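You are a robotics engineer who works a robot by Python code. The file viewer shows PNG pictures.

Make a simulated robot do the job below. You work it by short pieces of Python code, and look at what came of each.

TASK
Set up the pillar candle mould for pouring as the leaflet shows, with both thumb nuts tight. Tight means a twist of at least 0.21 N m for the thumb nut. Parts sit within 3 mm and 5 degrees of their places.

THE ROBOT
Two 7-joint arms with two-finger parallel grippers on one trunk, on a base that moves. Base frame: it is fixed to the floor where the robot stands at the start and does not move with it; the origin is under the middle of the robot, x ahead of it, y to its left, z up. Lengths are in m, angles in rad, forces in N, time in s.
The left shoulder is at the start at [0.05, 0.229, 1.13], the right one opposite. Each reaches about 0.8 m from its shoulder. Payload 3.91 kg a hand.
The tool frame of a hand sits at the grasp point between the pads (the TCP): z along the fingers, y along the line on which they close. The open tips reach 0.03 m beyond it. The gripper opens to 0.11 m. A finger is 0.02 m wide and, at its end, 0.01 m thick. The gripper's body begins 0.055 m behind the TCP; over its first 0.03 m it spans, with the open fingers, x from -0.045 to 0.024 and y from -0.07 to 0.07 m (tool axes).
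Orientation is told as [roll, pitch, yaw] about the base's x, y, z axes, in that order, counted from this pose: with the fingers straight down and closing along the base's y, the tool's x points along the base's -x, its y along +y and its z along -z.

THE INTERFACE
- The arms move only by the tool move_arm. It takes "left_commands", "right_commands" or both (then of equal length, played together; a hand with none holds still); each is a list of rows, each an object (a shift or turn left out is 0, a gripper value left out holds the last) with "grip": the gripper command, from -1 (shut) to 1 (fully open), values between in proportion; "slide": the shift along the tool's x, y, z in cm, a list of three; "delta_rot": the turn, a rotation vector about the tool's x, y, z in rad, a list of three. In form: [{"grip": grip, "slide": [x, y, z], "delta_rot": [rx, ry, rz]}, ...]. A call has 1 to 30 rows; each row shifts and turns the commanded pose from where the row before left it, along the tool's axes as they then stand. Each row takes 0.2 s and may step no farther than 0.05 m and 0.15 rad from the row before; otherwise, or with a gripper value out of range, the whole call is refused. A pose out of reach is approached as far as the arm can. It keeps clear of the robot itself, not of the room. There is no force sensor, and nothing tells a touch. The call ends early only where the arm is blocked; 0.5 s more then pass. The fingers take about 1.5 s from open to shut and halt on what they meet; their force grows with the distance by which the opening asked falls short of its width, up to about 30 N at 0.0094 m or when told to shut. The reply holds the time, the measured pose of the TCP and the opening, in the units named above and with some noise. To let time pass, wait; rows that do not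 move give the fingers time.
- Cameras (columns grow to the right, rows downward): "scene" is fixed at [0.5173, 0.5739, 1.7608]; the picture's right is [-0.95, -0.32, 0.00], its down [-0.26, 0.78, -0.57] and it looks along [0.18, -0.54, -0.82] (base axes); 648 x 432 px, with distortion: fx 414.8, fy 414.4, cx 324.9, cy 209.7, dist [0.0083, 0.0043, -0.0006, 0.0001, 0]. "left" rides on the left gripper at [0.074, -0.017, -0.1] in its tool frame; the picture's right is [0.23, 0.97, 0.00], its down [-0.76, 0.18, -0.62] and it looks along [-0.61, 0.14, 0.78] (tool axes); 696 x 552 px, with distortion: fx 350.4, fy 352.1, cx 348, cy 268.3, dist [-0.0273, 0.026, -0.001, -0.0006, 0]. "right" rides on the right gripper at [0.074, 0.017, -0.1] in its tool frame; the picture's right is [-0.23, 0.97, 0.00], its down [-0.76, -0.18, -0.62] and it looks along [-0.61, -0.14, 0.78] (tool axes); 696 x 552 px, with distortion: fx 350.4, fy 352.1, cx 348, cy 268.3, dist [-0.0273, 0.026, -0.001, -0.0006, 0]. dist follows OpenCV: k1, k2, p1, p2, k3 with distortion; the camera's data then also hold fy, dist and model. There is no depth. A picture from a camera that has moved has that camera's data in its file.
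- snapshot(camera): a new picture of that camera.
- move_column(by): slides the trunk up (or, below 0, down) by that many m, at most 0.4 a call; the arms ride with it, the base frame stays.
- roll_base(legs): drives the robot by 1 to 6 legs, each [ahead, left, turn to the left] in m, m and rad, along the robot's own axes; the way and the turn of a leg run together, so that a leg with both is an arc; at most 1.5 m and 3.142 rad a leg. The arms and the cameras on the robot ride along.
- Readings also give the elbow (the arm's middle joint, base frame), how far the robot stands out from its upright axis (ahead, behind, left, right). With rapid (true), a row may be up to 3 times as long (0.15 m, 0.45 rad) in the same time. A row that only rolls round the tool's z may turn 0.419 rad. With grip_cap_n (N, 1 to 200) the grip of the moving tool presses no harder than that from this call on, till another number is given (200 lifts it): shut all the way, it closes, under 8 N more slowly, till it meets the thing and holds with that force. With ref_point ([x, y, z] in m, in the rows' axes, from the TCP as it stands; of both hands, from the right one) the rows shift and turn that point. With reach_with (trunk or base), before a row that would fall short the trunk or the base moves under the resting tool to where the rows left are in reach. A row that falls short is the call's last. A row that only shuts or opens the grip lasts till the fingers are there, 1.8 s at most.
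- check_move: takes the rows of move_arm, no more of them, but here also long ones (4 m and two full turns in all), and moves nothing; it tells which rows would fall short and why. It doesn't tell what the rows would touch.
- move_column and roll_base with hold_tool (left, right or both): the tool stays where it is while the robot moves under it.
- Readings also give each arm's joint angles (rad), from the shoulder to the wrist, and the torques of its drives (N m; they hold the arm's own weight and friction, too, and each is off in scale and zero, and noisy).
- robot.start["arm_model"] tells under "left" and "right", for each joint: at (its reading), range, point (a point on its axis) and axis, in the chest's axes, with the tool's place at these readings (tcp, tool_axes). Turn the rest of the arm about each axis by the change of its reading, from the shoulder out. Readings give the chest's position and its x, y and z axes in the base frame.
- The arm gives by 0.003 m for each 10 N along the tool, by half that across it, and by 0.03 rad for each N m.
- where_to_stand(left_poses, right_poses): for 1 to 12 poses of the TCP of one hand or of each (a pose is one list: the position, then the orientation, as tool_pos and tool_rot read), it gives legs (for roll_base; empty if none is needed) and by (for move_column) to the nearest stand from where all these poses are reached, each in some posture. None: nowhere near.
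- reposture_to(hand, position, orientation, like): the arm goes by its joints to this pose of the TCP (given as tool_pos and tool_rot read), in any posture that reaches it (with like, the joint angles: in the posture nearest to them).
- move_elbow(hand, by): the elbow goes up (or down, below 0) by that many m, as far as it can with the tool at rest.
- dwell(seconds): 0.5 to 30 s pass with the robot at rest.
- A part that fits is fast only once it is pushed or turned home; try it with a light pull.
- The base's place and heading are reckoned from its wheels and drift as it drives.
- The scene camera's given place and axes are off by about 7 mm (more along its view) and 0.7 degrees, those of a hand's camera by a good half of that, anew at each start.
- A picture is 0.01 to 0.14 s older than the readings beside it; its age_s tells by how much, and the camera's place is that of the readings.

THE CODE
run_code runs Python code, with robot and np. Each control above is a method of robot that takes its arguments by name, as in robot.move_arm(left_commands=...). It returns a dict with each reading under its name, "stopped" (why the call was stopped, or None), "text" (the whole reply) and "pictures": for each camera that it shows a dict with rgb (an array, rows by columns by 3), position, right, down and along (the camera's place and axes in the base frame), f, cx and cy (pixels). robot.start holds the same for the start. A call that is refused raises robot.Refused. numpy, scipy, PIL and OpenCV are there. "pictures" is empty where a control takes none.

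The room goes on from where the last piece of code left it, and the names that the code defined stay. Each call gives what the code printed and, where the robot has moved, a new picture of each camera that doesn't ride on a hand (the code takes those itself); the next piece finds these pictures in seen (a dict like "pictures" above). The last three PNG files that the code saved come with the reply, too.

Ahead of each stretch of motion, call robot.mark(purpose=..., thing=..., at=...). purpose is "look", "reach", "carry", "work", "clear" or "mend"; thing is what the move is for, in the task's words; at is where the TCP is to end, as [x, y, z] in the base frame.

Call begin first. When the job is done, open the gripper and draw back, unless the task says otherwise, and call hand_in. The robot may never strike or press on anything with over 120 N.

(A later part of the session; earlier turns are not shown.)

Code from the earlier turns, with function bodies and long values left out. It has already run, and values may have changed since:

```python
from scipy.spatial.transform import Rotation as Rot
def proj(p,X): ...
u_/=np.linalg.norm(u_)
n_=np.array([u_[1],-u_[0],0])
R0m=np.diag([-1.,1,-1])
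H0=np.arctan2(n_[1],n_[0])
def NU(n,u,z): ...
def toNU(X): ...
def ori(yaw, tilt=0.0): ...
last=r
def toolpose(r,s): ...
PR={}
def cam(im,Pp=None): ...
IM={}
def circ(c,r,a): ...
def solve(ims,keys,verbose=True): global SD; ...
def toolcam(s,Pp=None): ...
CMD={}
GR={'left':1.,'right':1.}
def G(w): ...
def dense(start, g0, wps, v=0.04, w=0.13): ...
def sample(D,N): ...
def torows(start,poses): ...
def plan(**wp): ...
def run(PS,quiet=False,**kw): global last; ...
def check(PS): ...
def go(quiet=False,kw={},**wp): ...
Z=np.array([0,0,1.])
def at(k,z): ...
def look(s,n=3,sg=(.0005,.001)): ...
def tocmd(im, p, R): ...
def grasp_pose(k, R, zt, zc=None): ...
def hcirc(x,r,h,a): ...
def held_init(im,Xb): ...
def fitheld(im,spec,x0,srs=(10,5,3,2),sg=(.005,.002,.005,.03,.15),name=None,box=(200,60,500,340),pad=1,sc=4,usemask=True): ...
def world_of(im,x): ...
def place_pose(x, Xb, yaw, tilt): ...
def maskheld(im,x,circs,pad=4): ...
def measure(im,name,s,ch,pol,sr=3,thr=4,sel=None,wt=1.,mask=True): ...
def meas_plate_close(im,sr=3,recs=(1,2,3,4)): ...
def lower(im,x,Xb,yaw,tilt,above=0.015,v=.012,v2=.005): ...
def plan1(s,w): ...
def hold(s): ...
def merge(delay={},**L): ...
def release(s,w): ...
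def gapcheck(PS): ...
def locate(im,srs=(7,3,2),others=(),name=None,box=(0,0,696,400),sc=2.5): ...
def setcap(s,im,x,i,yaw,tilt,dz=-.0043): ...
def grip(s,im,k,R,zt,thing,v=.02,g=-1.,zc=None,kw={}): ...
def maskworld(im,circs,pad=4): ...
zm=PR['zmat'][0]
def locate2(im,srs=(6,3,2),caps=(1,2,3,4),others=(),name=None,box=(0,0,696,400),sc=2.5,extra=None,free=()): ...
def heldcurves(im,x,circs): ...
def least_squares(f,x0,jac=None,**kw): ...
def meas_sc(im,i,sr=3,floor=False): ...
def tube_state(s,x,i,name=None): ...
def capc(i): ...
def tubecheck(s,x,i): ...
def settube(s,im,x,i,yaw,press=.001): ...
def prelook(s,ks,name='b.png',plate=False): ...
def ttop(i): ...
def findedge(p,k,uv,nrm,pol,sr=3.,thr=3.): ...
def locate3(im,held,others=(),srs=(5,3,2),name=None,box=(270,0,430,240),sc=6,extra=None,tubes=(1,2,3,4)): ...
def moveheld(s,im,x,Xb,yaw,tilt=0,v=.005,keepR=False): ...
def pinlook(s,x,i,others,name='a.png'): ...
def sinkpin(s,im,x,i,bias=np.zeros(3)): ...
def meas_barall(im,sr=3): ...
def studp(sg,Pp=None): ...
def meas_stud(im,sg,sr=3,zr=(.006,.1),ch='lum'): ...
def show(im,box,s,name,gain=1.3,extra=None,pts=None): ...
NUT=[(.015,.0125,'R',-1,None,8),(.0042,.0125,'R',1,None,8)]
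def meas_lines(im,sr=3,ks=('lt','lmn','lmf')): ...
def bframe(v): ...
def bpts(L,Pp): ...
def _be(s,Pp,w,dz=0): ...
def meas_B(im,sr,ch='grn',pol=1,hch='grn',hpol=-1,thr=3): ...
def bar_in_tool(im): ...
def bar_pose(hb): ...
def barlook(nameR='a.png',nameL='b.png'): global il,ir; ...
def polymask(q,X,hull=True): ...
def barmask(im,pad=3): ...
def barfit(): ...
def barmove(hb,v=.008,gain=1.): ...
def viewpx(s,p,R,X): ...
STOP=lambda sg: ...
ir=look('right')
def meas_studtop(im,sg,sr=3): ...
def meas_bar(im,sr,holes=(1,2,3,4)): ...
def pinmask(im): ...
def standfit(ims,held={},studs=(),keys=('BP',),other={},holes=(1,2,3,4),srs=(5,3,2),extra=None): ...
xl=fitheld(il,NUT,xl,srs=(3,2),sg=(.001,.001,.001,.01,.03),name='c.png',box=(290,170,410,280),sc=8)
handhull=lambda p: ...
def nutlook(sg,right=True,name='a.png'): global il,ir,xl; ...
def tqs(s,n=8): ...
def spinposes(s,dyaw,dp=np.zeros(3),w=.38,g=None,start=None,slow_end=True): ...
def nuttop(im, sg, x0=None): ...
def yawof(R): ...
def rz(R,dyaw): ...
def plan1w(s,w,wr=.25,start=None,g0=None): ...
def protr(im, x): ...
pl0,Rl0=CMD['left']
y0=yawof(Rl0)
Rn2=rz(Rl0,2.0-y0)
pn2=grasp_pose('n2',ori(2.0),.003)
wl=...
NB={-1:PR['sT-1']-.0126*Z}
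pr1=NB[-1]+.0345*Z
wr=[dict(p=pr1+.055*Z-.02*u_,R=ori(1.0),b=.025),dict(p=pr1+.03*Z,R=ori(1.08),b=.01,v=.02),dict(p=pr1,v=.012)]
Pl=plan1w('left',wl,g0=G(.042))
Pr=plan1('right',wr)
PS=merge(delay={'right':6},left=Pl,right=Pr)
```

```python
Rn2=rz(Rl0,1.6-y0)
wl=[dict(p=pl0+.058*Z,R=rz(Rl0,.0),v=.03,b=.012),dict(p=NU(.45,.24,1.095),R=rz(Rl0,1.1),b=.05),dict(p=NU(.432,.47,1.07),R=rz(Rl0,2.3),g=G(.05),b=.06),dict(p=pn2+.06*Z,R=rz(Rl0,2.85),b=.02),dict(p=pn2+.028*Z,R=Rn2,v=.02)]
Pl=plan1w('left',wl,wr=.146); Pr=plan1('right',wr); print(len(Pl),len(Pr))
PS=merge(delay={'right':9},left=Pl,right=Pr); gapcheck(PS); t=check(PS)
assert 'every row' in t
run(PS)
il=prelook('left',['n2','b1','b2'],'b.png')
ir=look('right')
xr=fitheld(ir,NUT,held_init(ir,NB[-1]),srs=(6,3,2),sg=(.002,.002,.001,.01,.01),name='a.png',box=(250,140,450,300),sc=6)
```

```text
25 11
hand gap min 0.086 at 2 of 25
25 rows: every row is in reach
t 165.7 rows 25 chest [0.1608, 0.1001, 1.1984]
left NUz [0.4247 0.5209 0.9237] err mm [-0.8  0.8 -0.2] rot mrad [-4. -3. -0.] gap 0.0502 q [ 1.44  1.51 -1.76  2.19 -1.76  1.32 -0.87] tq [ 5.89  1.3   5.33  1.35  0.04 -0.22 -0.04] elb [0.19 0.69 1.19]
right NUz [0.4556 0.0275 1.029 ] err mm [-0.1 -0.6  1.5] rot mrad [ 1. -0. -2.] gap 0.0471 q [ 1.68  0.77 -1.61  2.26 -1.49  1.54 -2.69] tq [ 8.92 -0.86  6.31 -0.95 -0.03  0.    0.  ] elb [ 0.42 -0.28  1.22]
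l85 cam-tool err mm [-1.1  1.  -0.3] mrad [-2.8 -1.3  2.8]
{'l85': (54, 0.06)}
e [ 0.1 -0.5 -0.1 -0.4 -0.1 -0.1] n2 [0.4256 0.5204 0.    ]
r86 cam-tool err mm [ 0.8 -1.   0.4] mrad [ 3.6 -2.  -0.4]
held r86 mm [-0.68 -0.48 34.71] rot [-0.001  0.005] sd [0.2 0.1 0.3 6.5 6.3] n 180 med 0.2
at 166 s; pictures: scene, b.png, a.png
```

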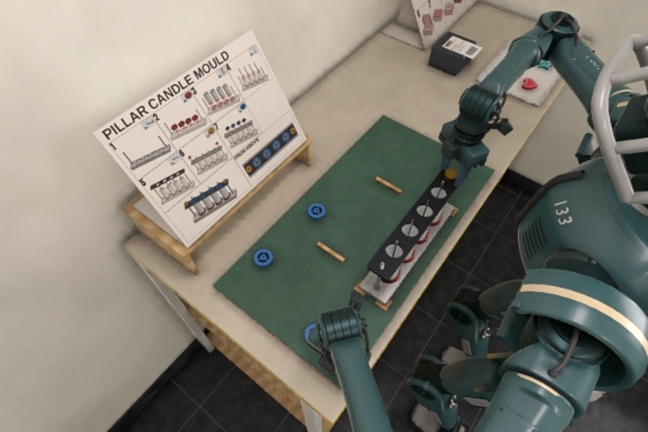

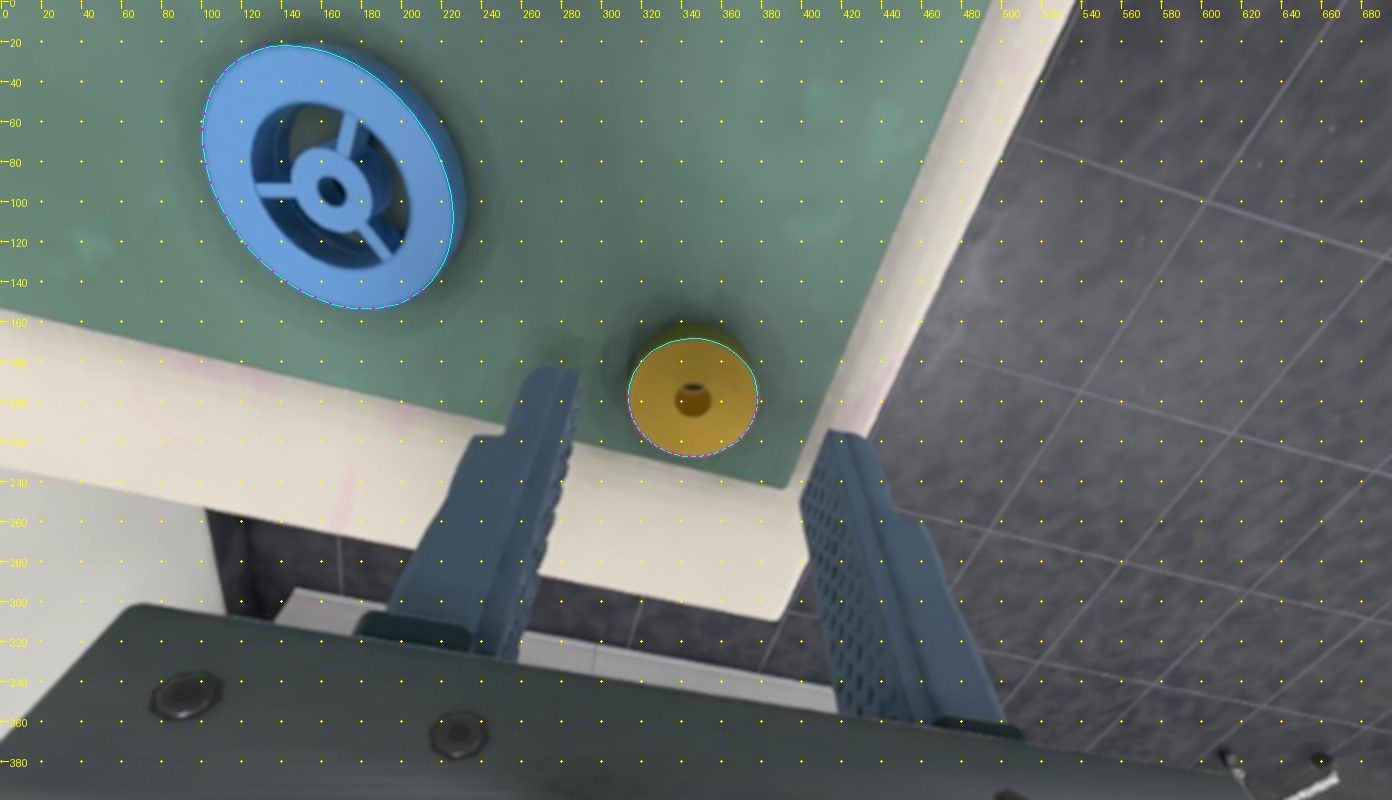

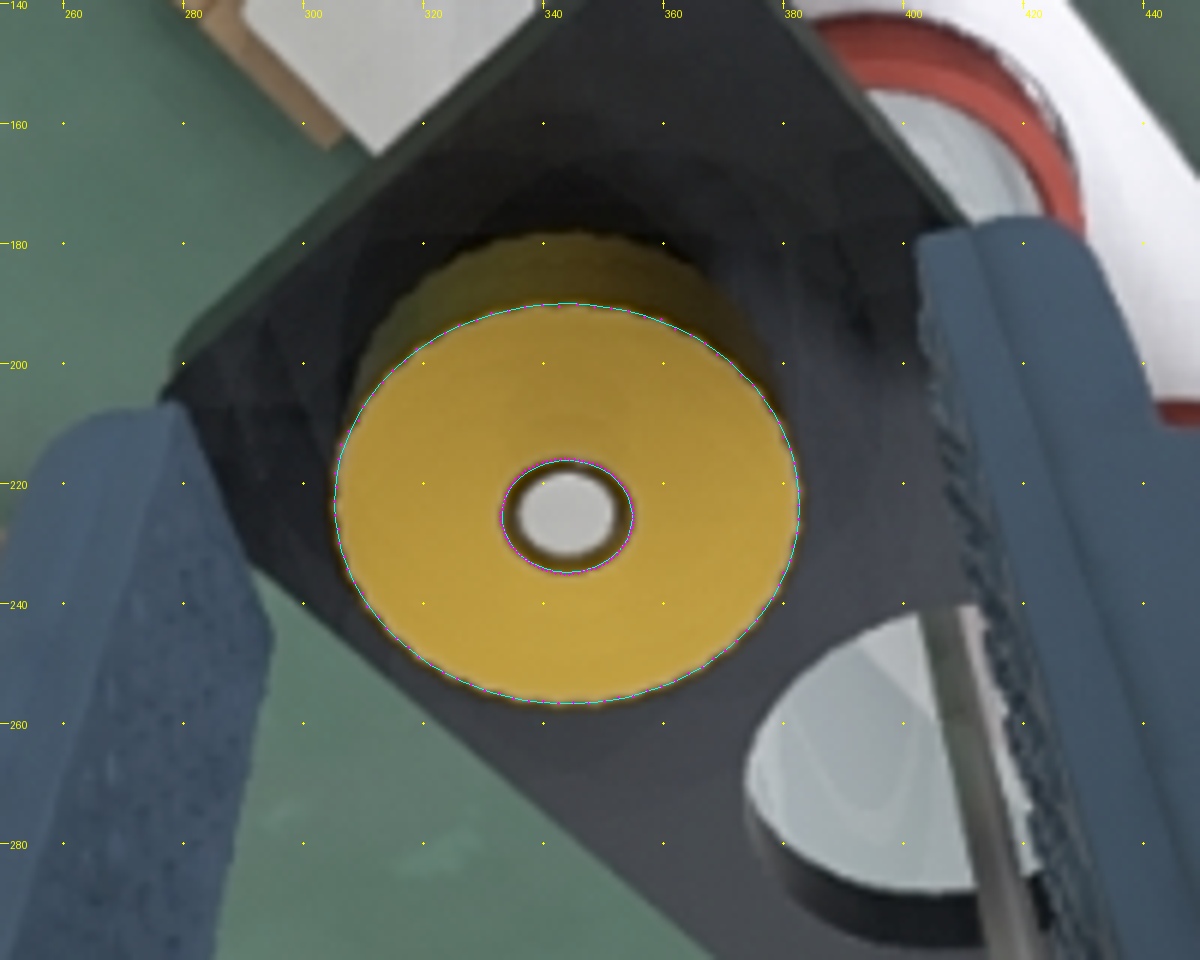

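```python
print(PR['nut'],protr(ir,xr))
def centre_on(s,im,x,zt=.0345,gain=1.):
    p,R=im['cmd']; return p+R@np.array([x[0]*gain,x[1]*gain,x[2]-zt])
pL,RL=tocmd(il,grasp_pose('n2',ori(1.6),.0045),ori(1.6))
robot.mark(purpose='reach',thing='thumb nut',at=[float(x) for x in pL])
PS=plan(left=[dict(p=pL,R=RL,v=.015)],right=[dict(p=centre_on('right',ir,xr),R=rz(CMD['right'][1],.19),g=G(.04))])
PS['left'].append((pL,RL,G(.018))); PS['right'].append(PS['right'][-1][:2]+(G(.023),))
run(PS)
il=look('left'); ir=look('right')
xl=fitheld(il,NUT,held_init(il,at('n2',zm)),srs=(6,3,2),sg=(.002,.002,.0005,.01,.01),name='b.png',box=(250,140,450,300),sc=5)
xr=fitheld(ir,NUT,np.r_[0,0,.0345,0,0],srs=(6,3,2),sg=(.002,.002,.001,.01,.01),name='a.png',box=(250,140,450,300),sc=5)
print(protr(ir,xr))
```

```text
[0.015  0.0129] -0.0003000000000000047
t 167.6 rows 5 chest [0.1608, 0.1, 1.2021]
left NUz [0.4254 0.5217 0.8972] err mm [-0.9  1.9 -0.7] rot mrad [ 3.  1. -4.] gap 0.0287 q [ 1.38  1.47 -1.79  2.16 -1.83  1.25 -0.85] tq [ 6.42  1.28  5.3   1.95  0.15 -0.21  0.02] elb [0.19 0.68 1.19]
right NUz [0.456  0.0286 1.0276] err mm [-0.5  0.1  0.3] rot mrad [ 3. -2.  2.] gap 0.0289 q [ 1.68  0.77 -1.62  2.26 -1.5   1.54 -2.88] tq [ 9.03 -0.29  6.51 -1.06 -0.14 -0.01 -0.01] elb [ 0.43 -0.27  1.23]
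l87 cam-tool err mm [-0.9  1.2 -0.5] mrad [ 2.   0.3 -2.1]
r88 cam-tool err mm [-1.   1.6 -0.3] mrad [ 3.8 -2.1  0.1]
held l87 mm [-0.23  0.17 33.76] rot [0.001 0.002] sd [0.3 0.1 0.4 7.2 6.9] n 127 med 0.11
held r88 mm [ 0.81 -0.02 34.21] rot [0.001 0.002] sd [0.3 0.1 0.4 7.  7.4] n 153 med 0.19
-0.0003000000000000047
at 168 s; pictures: scene, b.png, a.png
```

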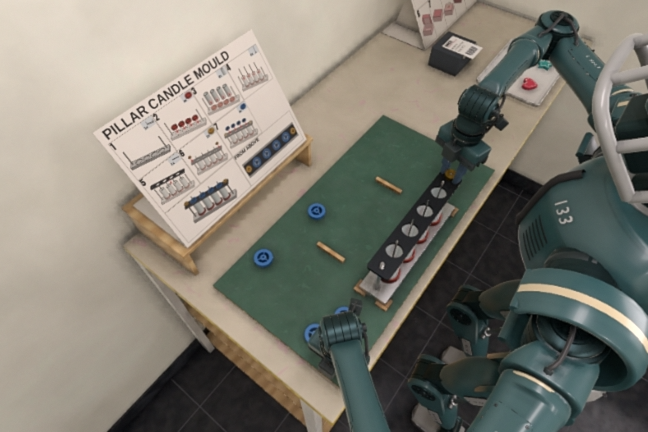

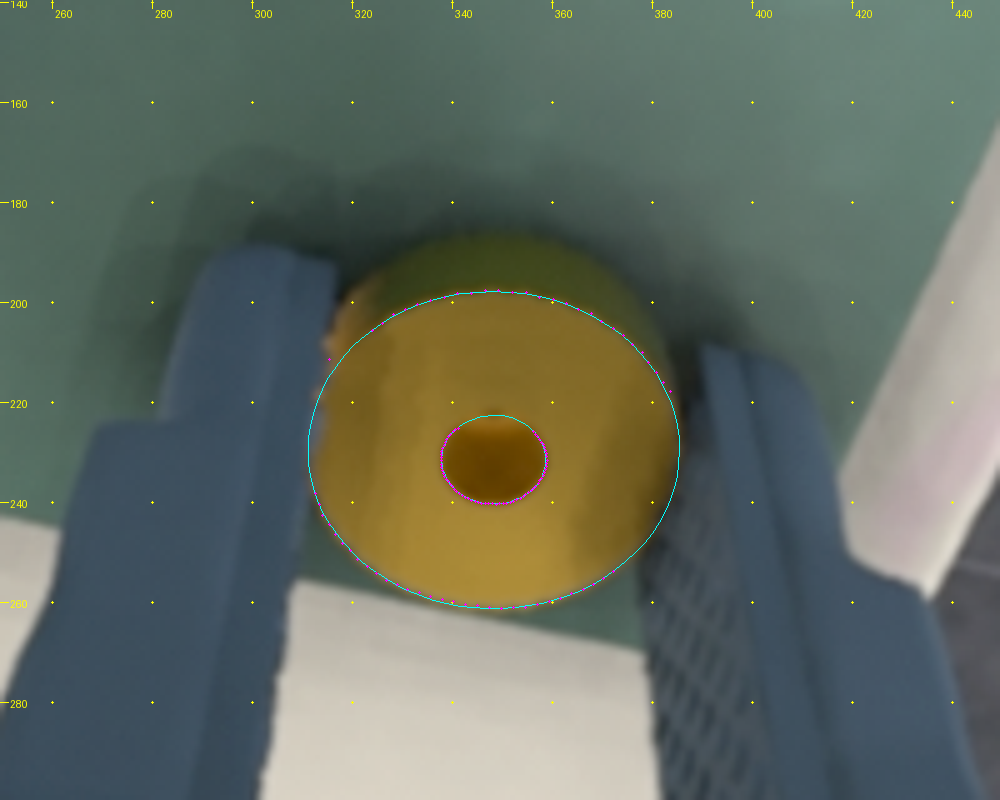

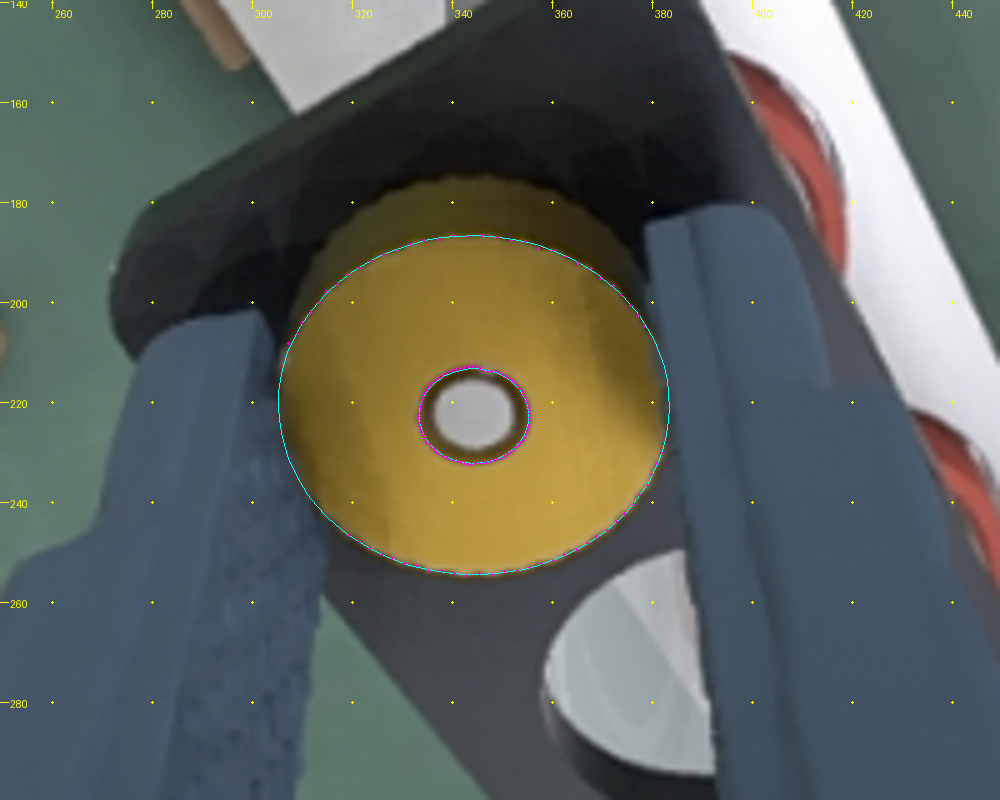

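```python
def stroke(s,x,dyaw,dz,g=None,w=.38,start=None,dc=np.zeros(3)):
    # roll about the nut's centre (x in tool axes), following the thread by dz
    p0,R0=CMD[s] if start is None else start[:2]; off=np.array([x[0],x[1],0.])
    P=spinposes(s,dyaw,dp=dz*Z+dc,w=w,g=g,start=(p0,R0))
    return [(p+R0@off-R@off,R,g_) for p,R,g_ in P]
PITCH=.0017
YL=4.55
pt,Rt=place_pose(xl,STOP(1)+.033*Z,YL,0); pt=pt+.0015*n_-.001*u_
p0=CMD['left'][0]
wl=[dict(p=p0+.04*Z,R=ori(1.9),g=-1,b=.02,v=.03),dict(p=NU(.435,.49,1.04),R=ori(3.0),b=.05),dict(p=pt+.04*u_+.012*Z,R=ori(4.05),b=.03),dict(p=pt,R=Rt)]
Pl=plan1w('left',wl,wr=.146); Pr=stroke('right',xr,-5.7,-PITCH*5.7/6.283)
print(len(Pl),len(Pr))
PS=merge(left=Pl,right=Pr); gapcheck(PS); t=check(PS)
```

```text
23 17
hand gap min 0.181 at 22 of 23
23 rows: every row is in reach
at 168 s; pictures: scene
```

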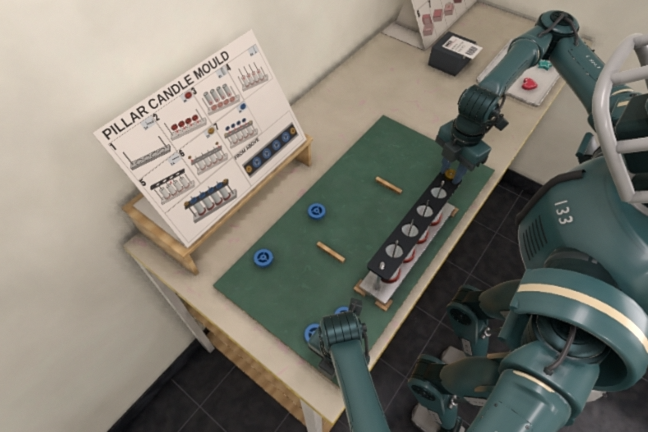

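```python
robot.mark(purpose='carry',thing='thumb nut',at=[float(x) for x in pt])
try: run(PS)
except robot.Refused as e:
    print('refused',e); raise
il=look('left'); ir=look('right')
xl=fitheld(il,NUT,xl,srs=(3,2),sg=(.0007,.001,.0007,.01,.02))
xr=fitheld(ir,NUT,xr,srs=(4,3,2),sg=(.002,.002,.001,.01,.01),name='b.png',box=(250,140,450,300),sc=5)
print('protrusion right',protr(ir,xr))
standfit([il],held={'left':(xl,[(.015,0),(.015,.0125)])},studs=(1,),keys=('sT1',))
print('sT-STOP',toNU(PR['sT1']-STOP(1))*1e3,SD['sT1']*1e3)
o,up=world_of(il,xl); print('nut-stud',toNU(o-PR['sT1'])*1e3,'up',toNU(up))
show(il,(200,60,500,280),5,'a.png',extra=[circ(PR['sT1'],.003,np.linspace(0,6.3,40))])
```

```text
t 172.7 rows 23 chest [0.1602, 0.0996, 1.1994]
left NUz [0.4574 0.3286 1.0722] err mm [ 0.1  1.  -0.2] rot mrad [-2.  5. -5.] gap 0.0287 q [ 1.83  0.88 -1.63  2.22 -1.35  1.58  2.7 ] tq [10.23 -0.69  5.76 -0.61  0.09 -0.15 -0.02] elb [0.36 0.61 1.25]
right NUz [0.4572 0.0277 1.0266] err mm [ 1.3 -0.8  0.8] rot mrad [-2. -2. -2.] gap 0.0273 q [ 1.83  0.75 -1.78  2.26 -1.45  1.43  2.82] tq [ 8.78 -1.86  7.15 -1.43  0.01 -0.97 -0.03] elb [ 0.43 -0.27  1.26]
l89 cam-tool err mm [-0.4  1.3  0.3] mrad [ 0.8  2.5 -3. ]
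r90 cam-tool err mm [-0.7 -1.2  0.2] mrad [-1.  -3.2 -3.3]
held l89 mm [-0.14  0.11 33.57] rot [ 0.004 -0.005] sd [ 0.3  0.1  0.4  8.2 10.3] n 127 med 0.1
held r90 mm [-0.29  0.05 33.61] rot [-0.     0.005] sd [0.3 0.1 0.4 7.3 7.6] n 146 med 0.23
protrusion right 0.0006999999999999936
{'l89': (267, 0.17)}
e [array([-0.8, -0.5, -0.7, -1.6, -0.2,  0.2])]
sT-STOP [-0.3609  0.0961  0.    ] [0.1723 0.4646 0.5   ]
nut-stud [ 0.8205 -0.5951 32.8557] up [0.0052 0.0063 1.    ]
at 173 s; pictures: scene, b.png, a.png
```

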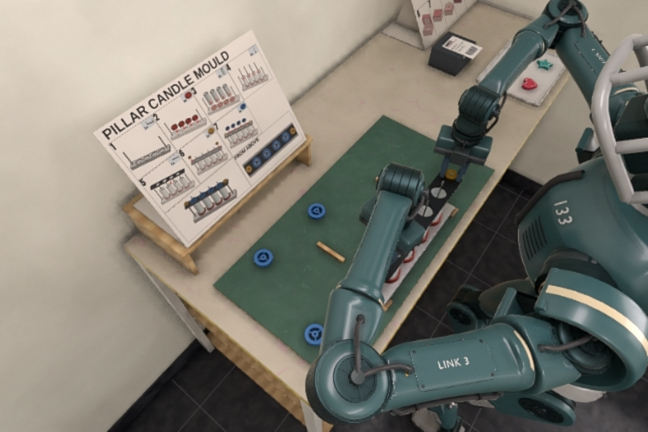

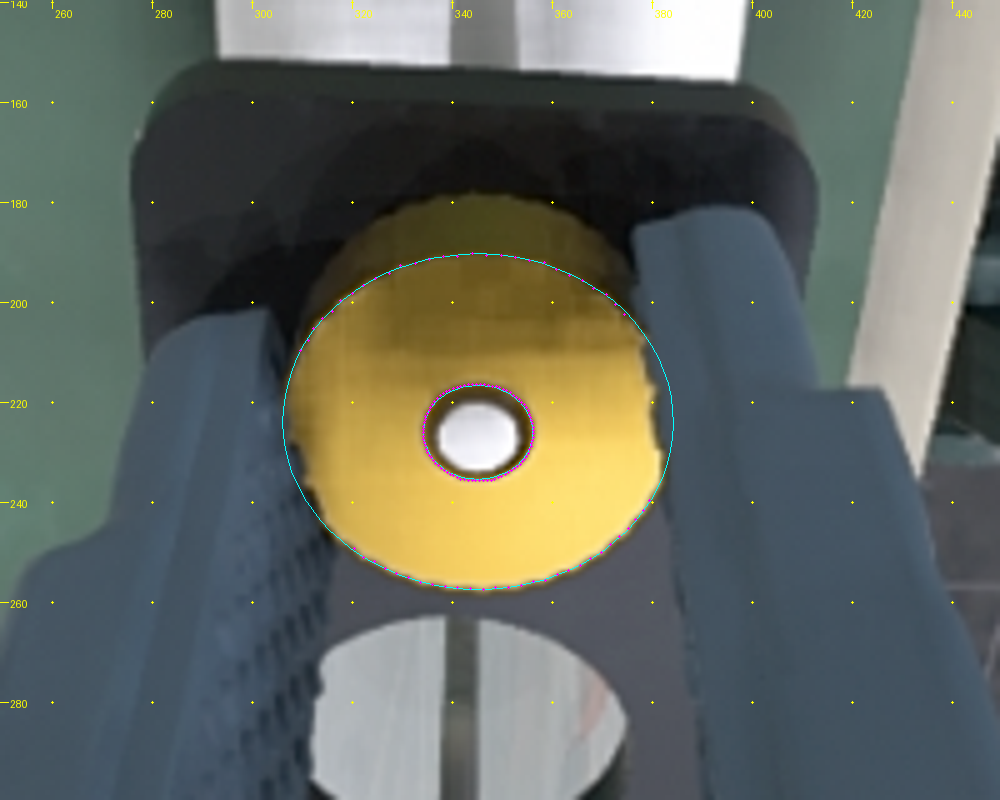

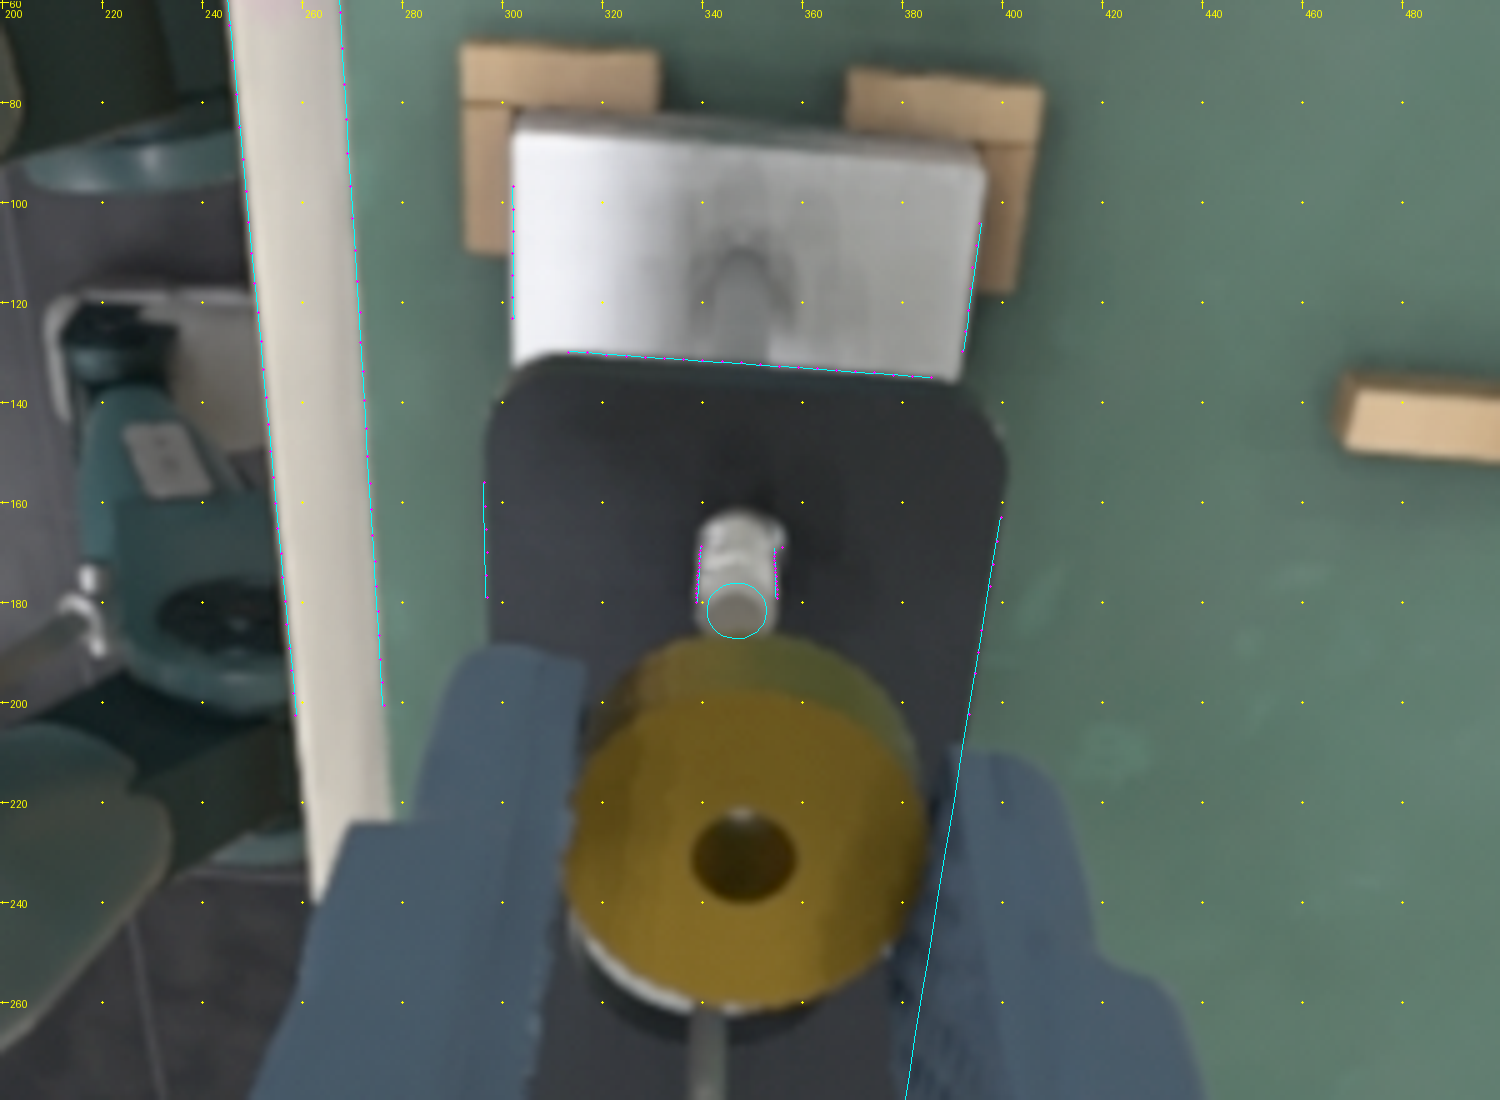

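```python
def studtop_extra(sg):
    def f(im,sr):
        q=cam(im); d=PR[f'sT{sg}']-q['position']; az=np.arctan2(d[1],d[0])
        measure(im,f'sTc{sg}',az+np.pi+np.linspace(-1.6,1.6,24),'lum',1,min(sr,3),4,wt=1)
    return f
standfit([il],held={'left':(xl,[(.015,0),(.015,.0125)])},studs=(1,),keys=('sT1',),extra=studtop_extra(1),srs=(3,2))
print('sT-STOP',toNU(PR['sT1']-STOP(1))*1e3,SD['sT1']*1e3)
o,up=world_of(il,xl); print('nut-stud',toNU(o-PR['sT1'])*1e3,'up',toNU(up))
show(il,(310,140,390,220),10,'c.png')
PITCH=.00125
YL=4.68
w=moveheld('left',il,xl,PR['sT1']+.003*Z,YL,v=.012)
robot.mark(purpose='carry',thing='thumb nut',at=[float(x) for x in w['p']])
release('right',.04)
pr_=centre_on('right',ir,xr,gain=.5)
PS=merge(left=plan1('left',[w]),right=spinposes('right',5.7,dp=pr_-CMD['right'][0]))
run(PS)
o=nutlook(1,right=False)
ir=look('right'); xr=fitheld(ir,NUT,xr,srs=(6,3,2),sg=(.002,.002,.001,.01,.01),name='b.png',box=(250,140,450,300),sc=5); print('protrusion right',protr(ir,xr))
```

```text
{'l89': (275, 0.17)}
e [array([-0.8, -0.5, -0.8, -1.7, -0.2,  0.2])]
sT-STOP [-0.368  -0.7222  0.3747] [0.1301 0.2224 0.4573]
nut-stud [ 0.8256  0.2407 32.4611] up [0.0052 0.0064 1.    ]
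t 177.2 rows 17 chest [0.161, 0.0993, 1.2007]
left NUz [0.4551 0.329  1.0419] err mm [-1.2  1.9 -1. ] rot mrad [ 2. -2.  0.] gap 0.0287 q [ 1.8   0.87 -1.71  2.25 -1.44  1.51  2.86] tq [10.82 -0.45  5.61 -0.14  0.09 -0.1  -0.01] elb [0.36 0.61 1.25]
right NUz [0.4561 0.0295 1.0282] err mm [0.2 0.9 1.5] rot mrad [-2. -4. -2.] gap 0.0404 q [ 1.68  0.77 -1.62  2.26 -1.5   1.54 -2.88] tq [ 8.84 -0.23  6.47 -0.95 -0.02  0.03 -0.03] elb [ 0.42 -0.27  1.23]
l91 cam-tool err mm [-0.7  0.4 -2.1] mrad [ 0.5 -2.3  2.3]
held l91 mm [-0.03  0.1  33.52] rot [0.003 0.001] sd [ 0.4  0.1  0.4  7.4 10.5] n 123 med 0.1
{'l91': (191, 0.11)}
e [array([-0.5,  0.2,  0. , -0.5,  0.1, -1. ])]
nut-stud [-0.2677  0.0402  1.3407] up [-0.0049 -0.0063  1.    ]
r92 cam-tool err mm [-1.1  0.6  0.4] mrad [-1.9 -3.9 -3.6]
held r92 mm [ 0.4  -0.38 34.78] rot [-0.003  0.006] sd [0.2 0.1 0.3 6.6 6.5] n 180 med 0.23
protrusion right 0.0006999999999999936
at 177 s; pictures: scene, c.png, a.png, b.png
```

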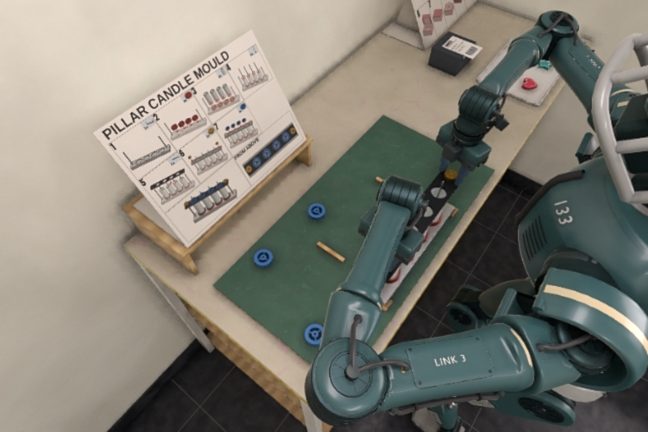

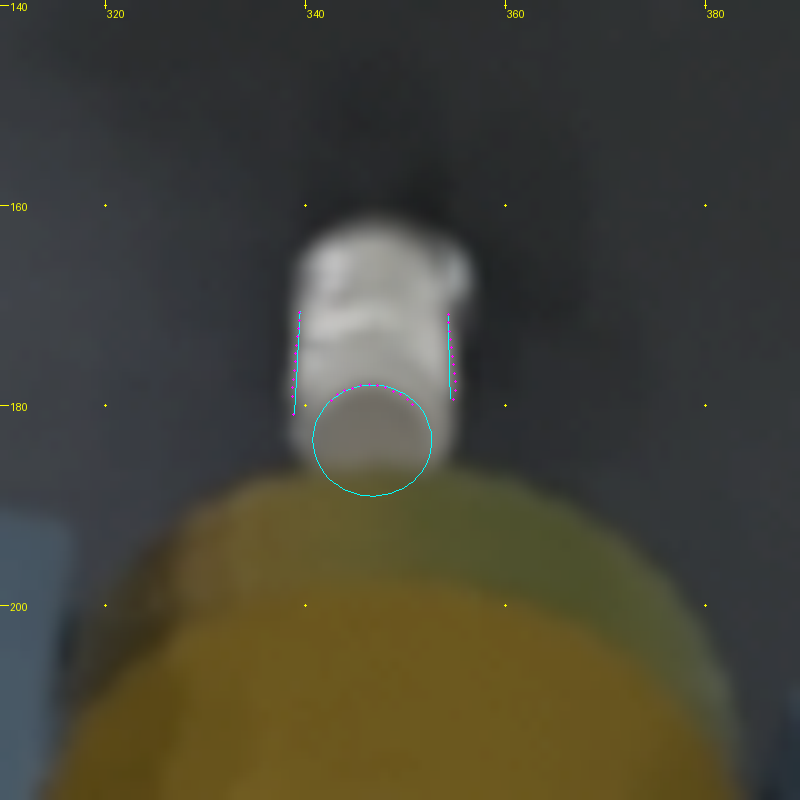

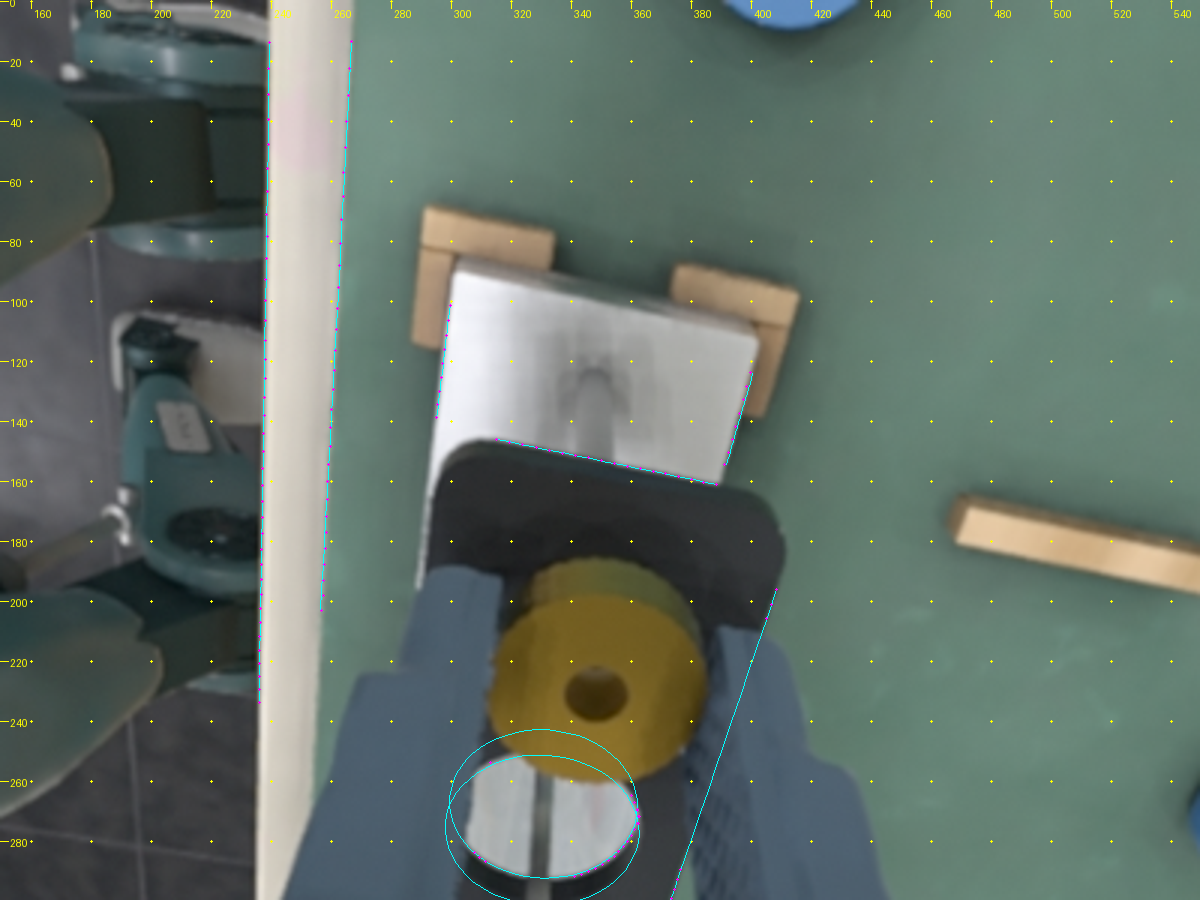

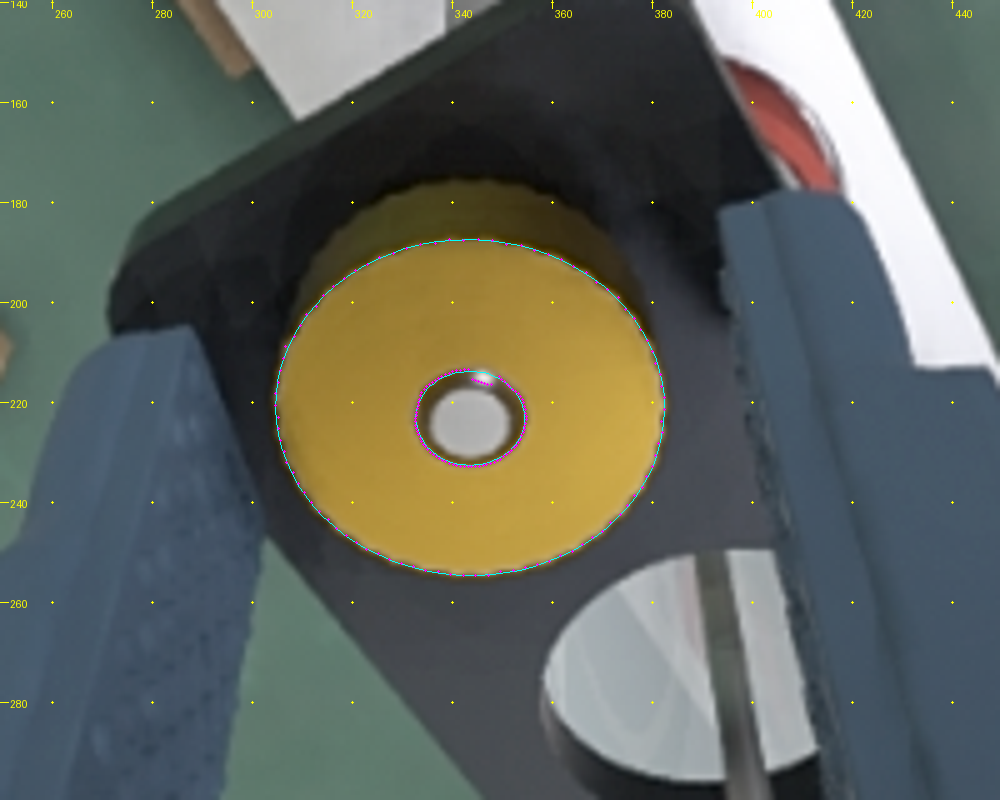

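```python
p0=CMD['left'][0]+.0002*n_
robot.mark(purpose='carry',thing='thumb nut',at=[float(x) for x in p0-.015*Z])
Pl=plan1('left',[dict(p=p0-.007*Z,v=.0025)])
pr_=centre_on('right',ir,xr,gain=.5)
Pr=[(pr_,CMD['right'][1],G(.021))]
r=run(merge(left=Pl,right=Pr))
dz=(toolpose(r,'left')[0]-CMD['left'][0])[2]; print('dz',dz)
if dz<.002:
    go(left=[dict(p=p0-.015*Z,v=.003)])
o=nutlook(1,right=False); print('protrusion left',protr(il,xl))
ir=look('right'); xr=fitheld(ir,NUT,xr,srs=(6,3,2),sg=(.002,.002,.001,.01,.01),name='b.png',box=(250,140,450,300),sc=5); print('protrusion right',protr(ir,xr))
```

```text
t 178.7 rows 5 chest [0.1609, 0.0992, 1.2008]
left NUz [0.4563 0.3265 1.0348] err mm [-0.2 -0.7 -1.1] rot mrad [ 2. -1. -2.] gap 0.0287 q [ 1.79  0.87 -1.72  2.25 -1.46  1.5   2.86] tq [10.15 -0.55  5.36  0.21 -0.01 -0.19  0.05] elb [0.36 0.61 1.25]
right NUz [0.4565 0.0293 1.0282] err mm [0.4 1.  1.8] rot mrad [-2. -4. -2.] gap 0.0284 q [ 1.68  0.77 -1.62  2.26 -1.5   1.54 -2.88] tq [ 8.88 -0.55  6.38 -0.84  0.   -0.01  0.  ] elb [ 0.42 -0.27  1.23]
dz -0.0011463640678301967
t 179.9 rows 5 chest [0.1608, 0.0992, 1.2008]
left NUz [0.4562 0.3263 1.029 ] err mm [-0.2 -0.8  1.1] rot mrad [ 2. -1. -2.] gap 0.0283 q [ 1.77  0.87 -1.73  2.25 -1.48  1.49  2.86] tq [ 9.26 -0.81  4.86  0.09 -0.05 -0.13  0.02] elb [0.36 0.62 1.24]
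l93 cam-tool err mm [-0.2 -0.4  1.4] mrad [-0.5 -0.1  1.9]
held l93 mm [-0.2   0.05 33.37] rot [ 0.003 -0.007] sd [0.3 0.1 0.4 7.2 8.9] n 139 med 0.09
{'l93': (185, 0.15)}
e [array([-0.6,  0.9, -1.4,  0.1, -1.2, -1.1])]
nut-stud [  0.1215  -0.2146 -11.4195] up [-0.0032  0.0012  1.    ]
protrusion left -0.0014000000000000028
r94 cam-tool err mm [-0.8  0.8  0.7] mrad [-1.9 -4.4 -2.6]
held r94 mm [ 0.57  0.06 34.47] rot [-0.001  0.01 ] sd [0.3 0.1 0.4 7.3 7.6] n 150 med 0.25
protrusion right 0.0006999999999999936
at 180 s; pictures: scene, a.png, b.png
```

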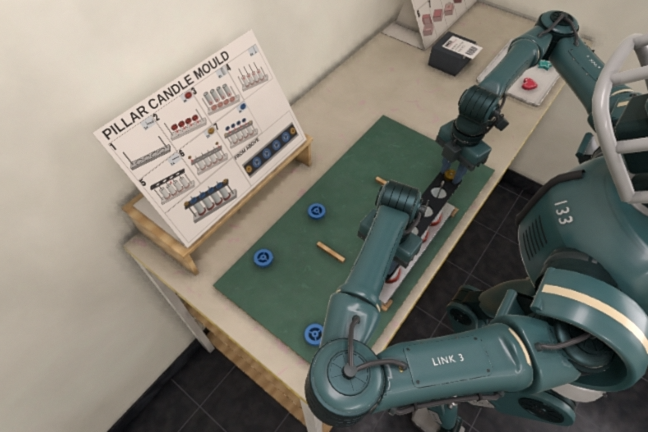

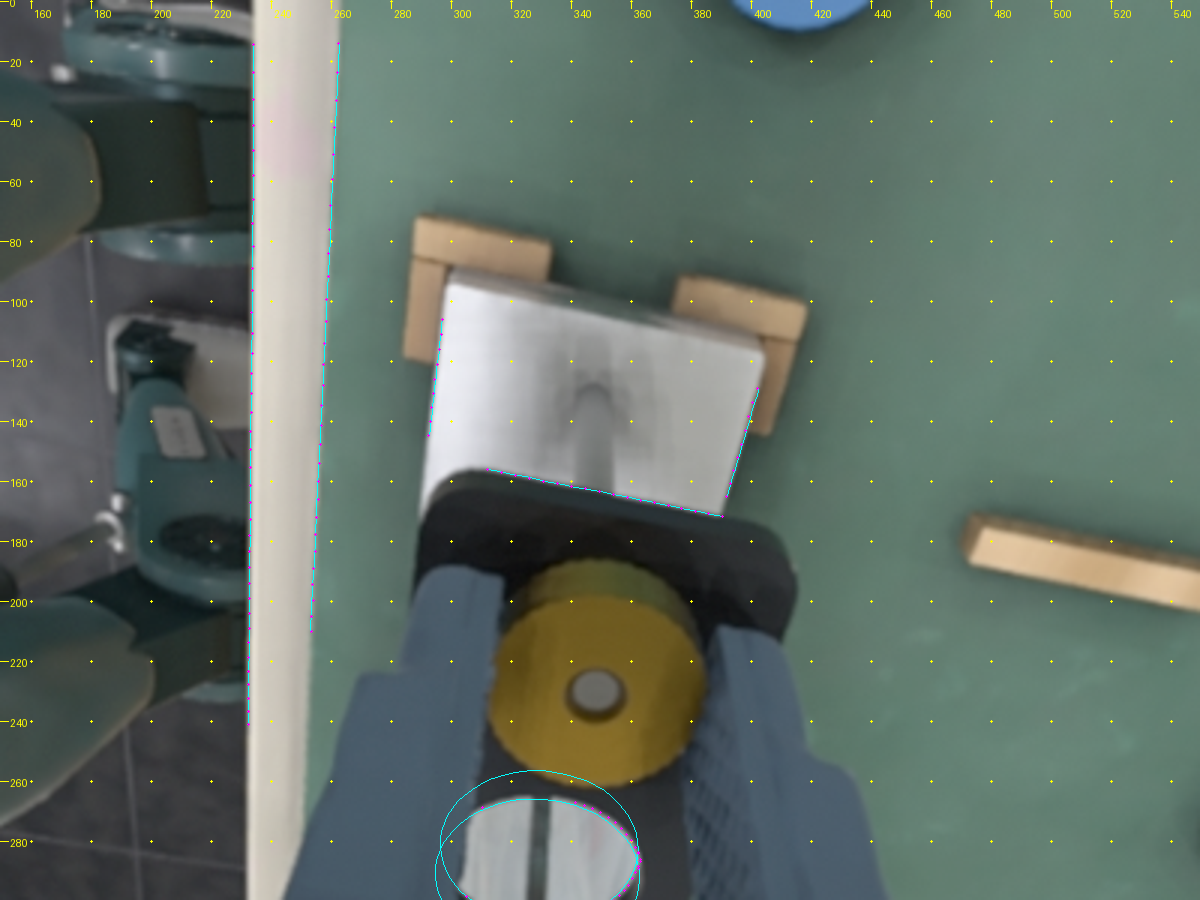

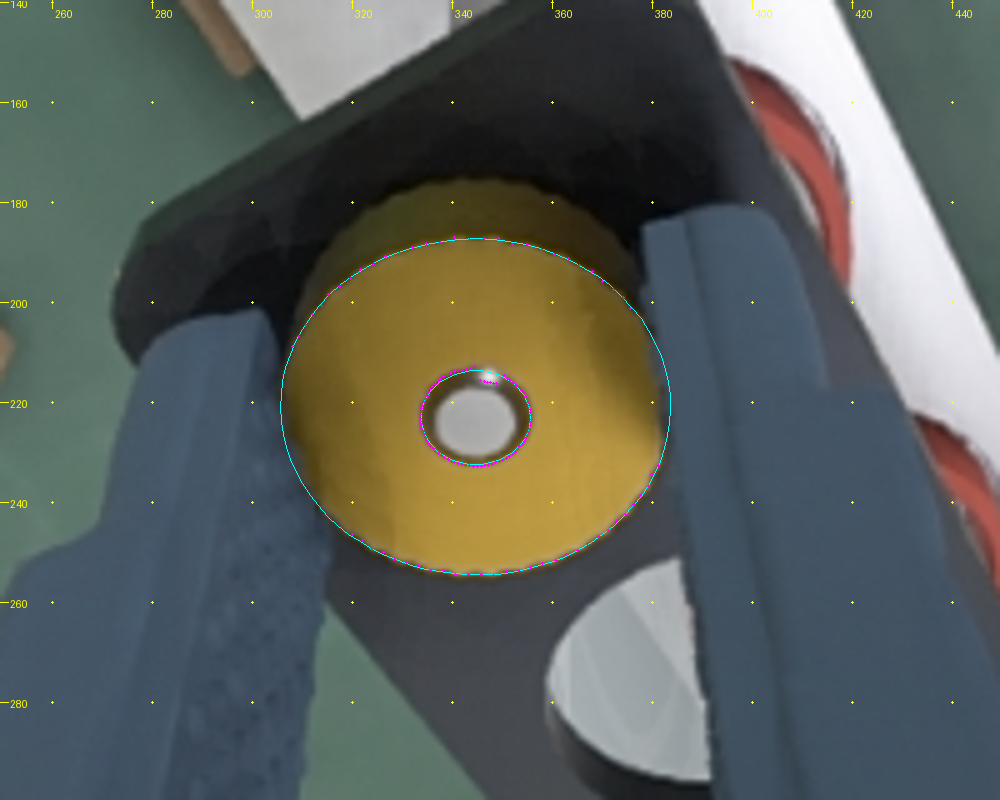

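```python
X={'left':xl,'right':xr}; HIST={'left':[],'right':[]}
def nutcheck(ss=('left','right')):
    global il,ir,xl,xr
    for s in ss:
        im=look(s); X[s]=fitheld(im,NUT,X[s],srs=(6,3,2),sg=(.002,.002,.001,.01,.01),name='a.png' if s=='left' else 'b.png',box=(270,150,430,290),sc=4)
        IMS[s]=im; h=protr(im,X[s]); HIST[s].append((last['t'],round(h*1e3,2),last[s+'_joint torques'][6])); print('  protrusion',s,round(h*1e3,2))
IMS={}
robot.mark(purpose='work',thing='thumb nuts',at=[float(x) for x in CMD['left'][0]])
PS=merge(left=stroke('left',X['left'],-5.7,-.0012),right=stroke('right',X['right']*.5,-5.7,-PITCH*5.7/6.283)); gapcheck(PS)
run(PS); nutcheck()
```

```text
hand gap min 0.121 at 8 of 17
t 183.7 rows 17 chest [0.1609, 0.099, 1.2012]
left NUz [0.456  0.3285 1.0264] err mm [-0.3  1.4 -0.3] rot mrad [-7. -3.  3.] gap 0.0271 q [ 1.67  0.89 -1.62  2.25 -1.52  1.55 -2.84] tq [ 9.16 -0.1   4.45  0.86  0.37  0.52 -0.05] elb [0.36 0.61 1.22]
right NUz [0.4561 0.0285 1.0275] err mm [0.2 0.2 2.2] rot mrad [ 2.  1. -0.] gap 0.0275 q [ 1.82  0.75 -1.78  2.26 -1.45  1.43  2.81] tq [ 8.46 -0.25  6.22 -1.31  0.06  0.13  0.02] elb [ 0.42 -0.27  1.26]
l95 cam-tool err mm [0.3 0.8 0. ] mrad [-8.2 -3.9  1. ]
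held l95 mm [-0.2   0.12 33.18] rot [ 0.003 -0.005] sd [0.3 0.1 0.4 7.1 7.6] n 148 med 0.14
  protrusion left -0.4
r96 cam-tool err mm [-0.3  0.1  1. ] mrad [ 4.8 -1.2 -1.9]
held r96 mm [ 0.5   0.09 34.36] rot [-0.001  0.013] sd [0.3 0.1 0.4 7.2 7.7] n 147 med 0.3
  protrusion right 1.6
at 184 s; pictures: scene, a.png, b.png
```

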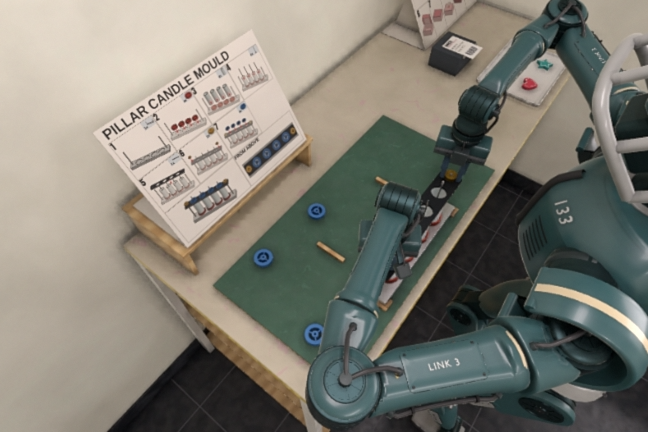

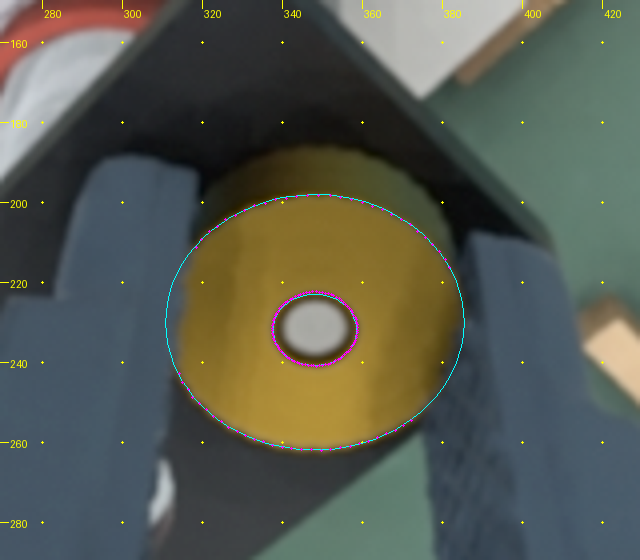

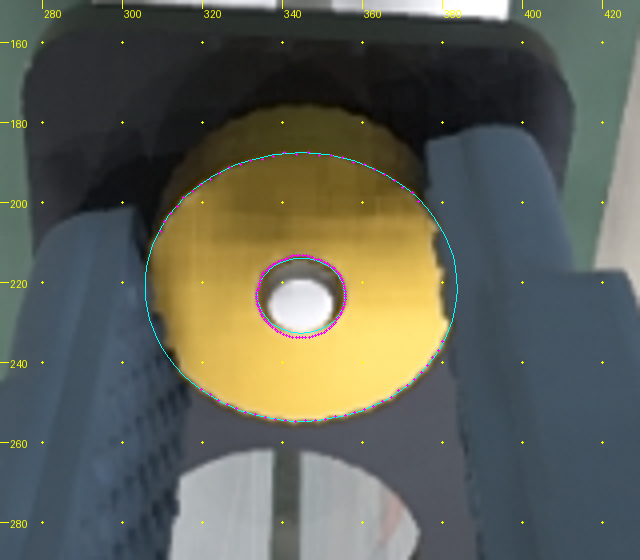

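```python
NUT2=[(.015,.0125,'R',-1,None,8)]
def nutcheck(ss=('left','right')):
    for s in ss:
        im=look(s); x0=X[s].copy(); x0[3:]=0
        X[s]=fitheld(im,NUT2,x0,srs=(6,3,2),sg=(.002,.002,.001,.005,.005),name='a.png' if s=='left' else 'b.png',box=(270,150,430,290),sc=4)
        IMS[s]=im; h=protr(im,X[s]); HIST[s].append((last['t'],round(h*1e3,2),last[s+'_joint torques'][6])); print('  protrusion',s,round(h*1e3,2))
def griprow(ss,w,**kw):
    return run({s:[(CMD[s][0],CMD[s][1],G(w))] for s in ss},quiet=True,**kw)
def rewind(ss,ang=5.7):
    griprow(ss,.04)
    run(merge(**{s:spinposes(s,ang if np.isscalar(ang) else ang[s]) for s in ss}),quiet=True)
def cycle(ss,ang=5.7):
    rewind(ss,ang); r=griprow(ss,.02); print('t',r['t'],[r[s+'_finger_gap'] for s in ss])
    run(merge(**{s:spinposes(s,-ang,dp=-PITCH*ang/6.283*Z) for s in ss}))
    nutcheck(ss)
cycle(('left','right'))
```

```text
t 188.7 [0.0286, 0.0284]
t 192.7 rows 17 chest [0.1614, 0.1006, 1.2002]
left NUz [0.4564 0.3281 1.0248] err mm [ 0.   1.  -0.8] rot mrad [-4. -4. -6.] gap 0.0272 q [ 1.66  0.88 -1.61  2.25 -1.52  1.55 -2.84] tq [ 9.64 -0.33  5.04  1.63  0.56  0.52 -0.08] elb [0.36 0.61 1.22]
right NUz [0.4565 0.0292 1.0256] err mm [0.6 0.8 1.5] rot mrad [ 2.  2. -0.] gap 0.0273 q [ 1.8   0.76 -1.76  2.26 -1.46  1.44  2.81] tq [ 9.48 -0.13  6.11 -2.36 -0.44  0.27  0.05] elb [ 0.42 -0.27  1.25]
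l97 cam-tool err mm [ 0.4  0.8 -1. ] mrad [-6.2 -2.8 -3.3]
held l97 mm [-0.09  0.18 31.68] rot [ 0.    -0.002] sd [0.3 0.1 0.4 4.5 4.7] n 56 med 0.1
  protrusion left 0.4
r98 cam-tool err mm [-0.3  1.6  0.7] mrad [ 1.2  1.6 -4.2]
held r98 mm [-0.02 -0.02 34.63] rot [-0.     0.001] sd [0.2 0.1 0.4 4.5 4.7] n 56 med 0.11
  protrusion right 3.0
at 193 s; pictures: scene, a.png, b.png
```

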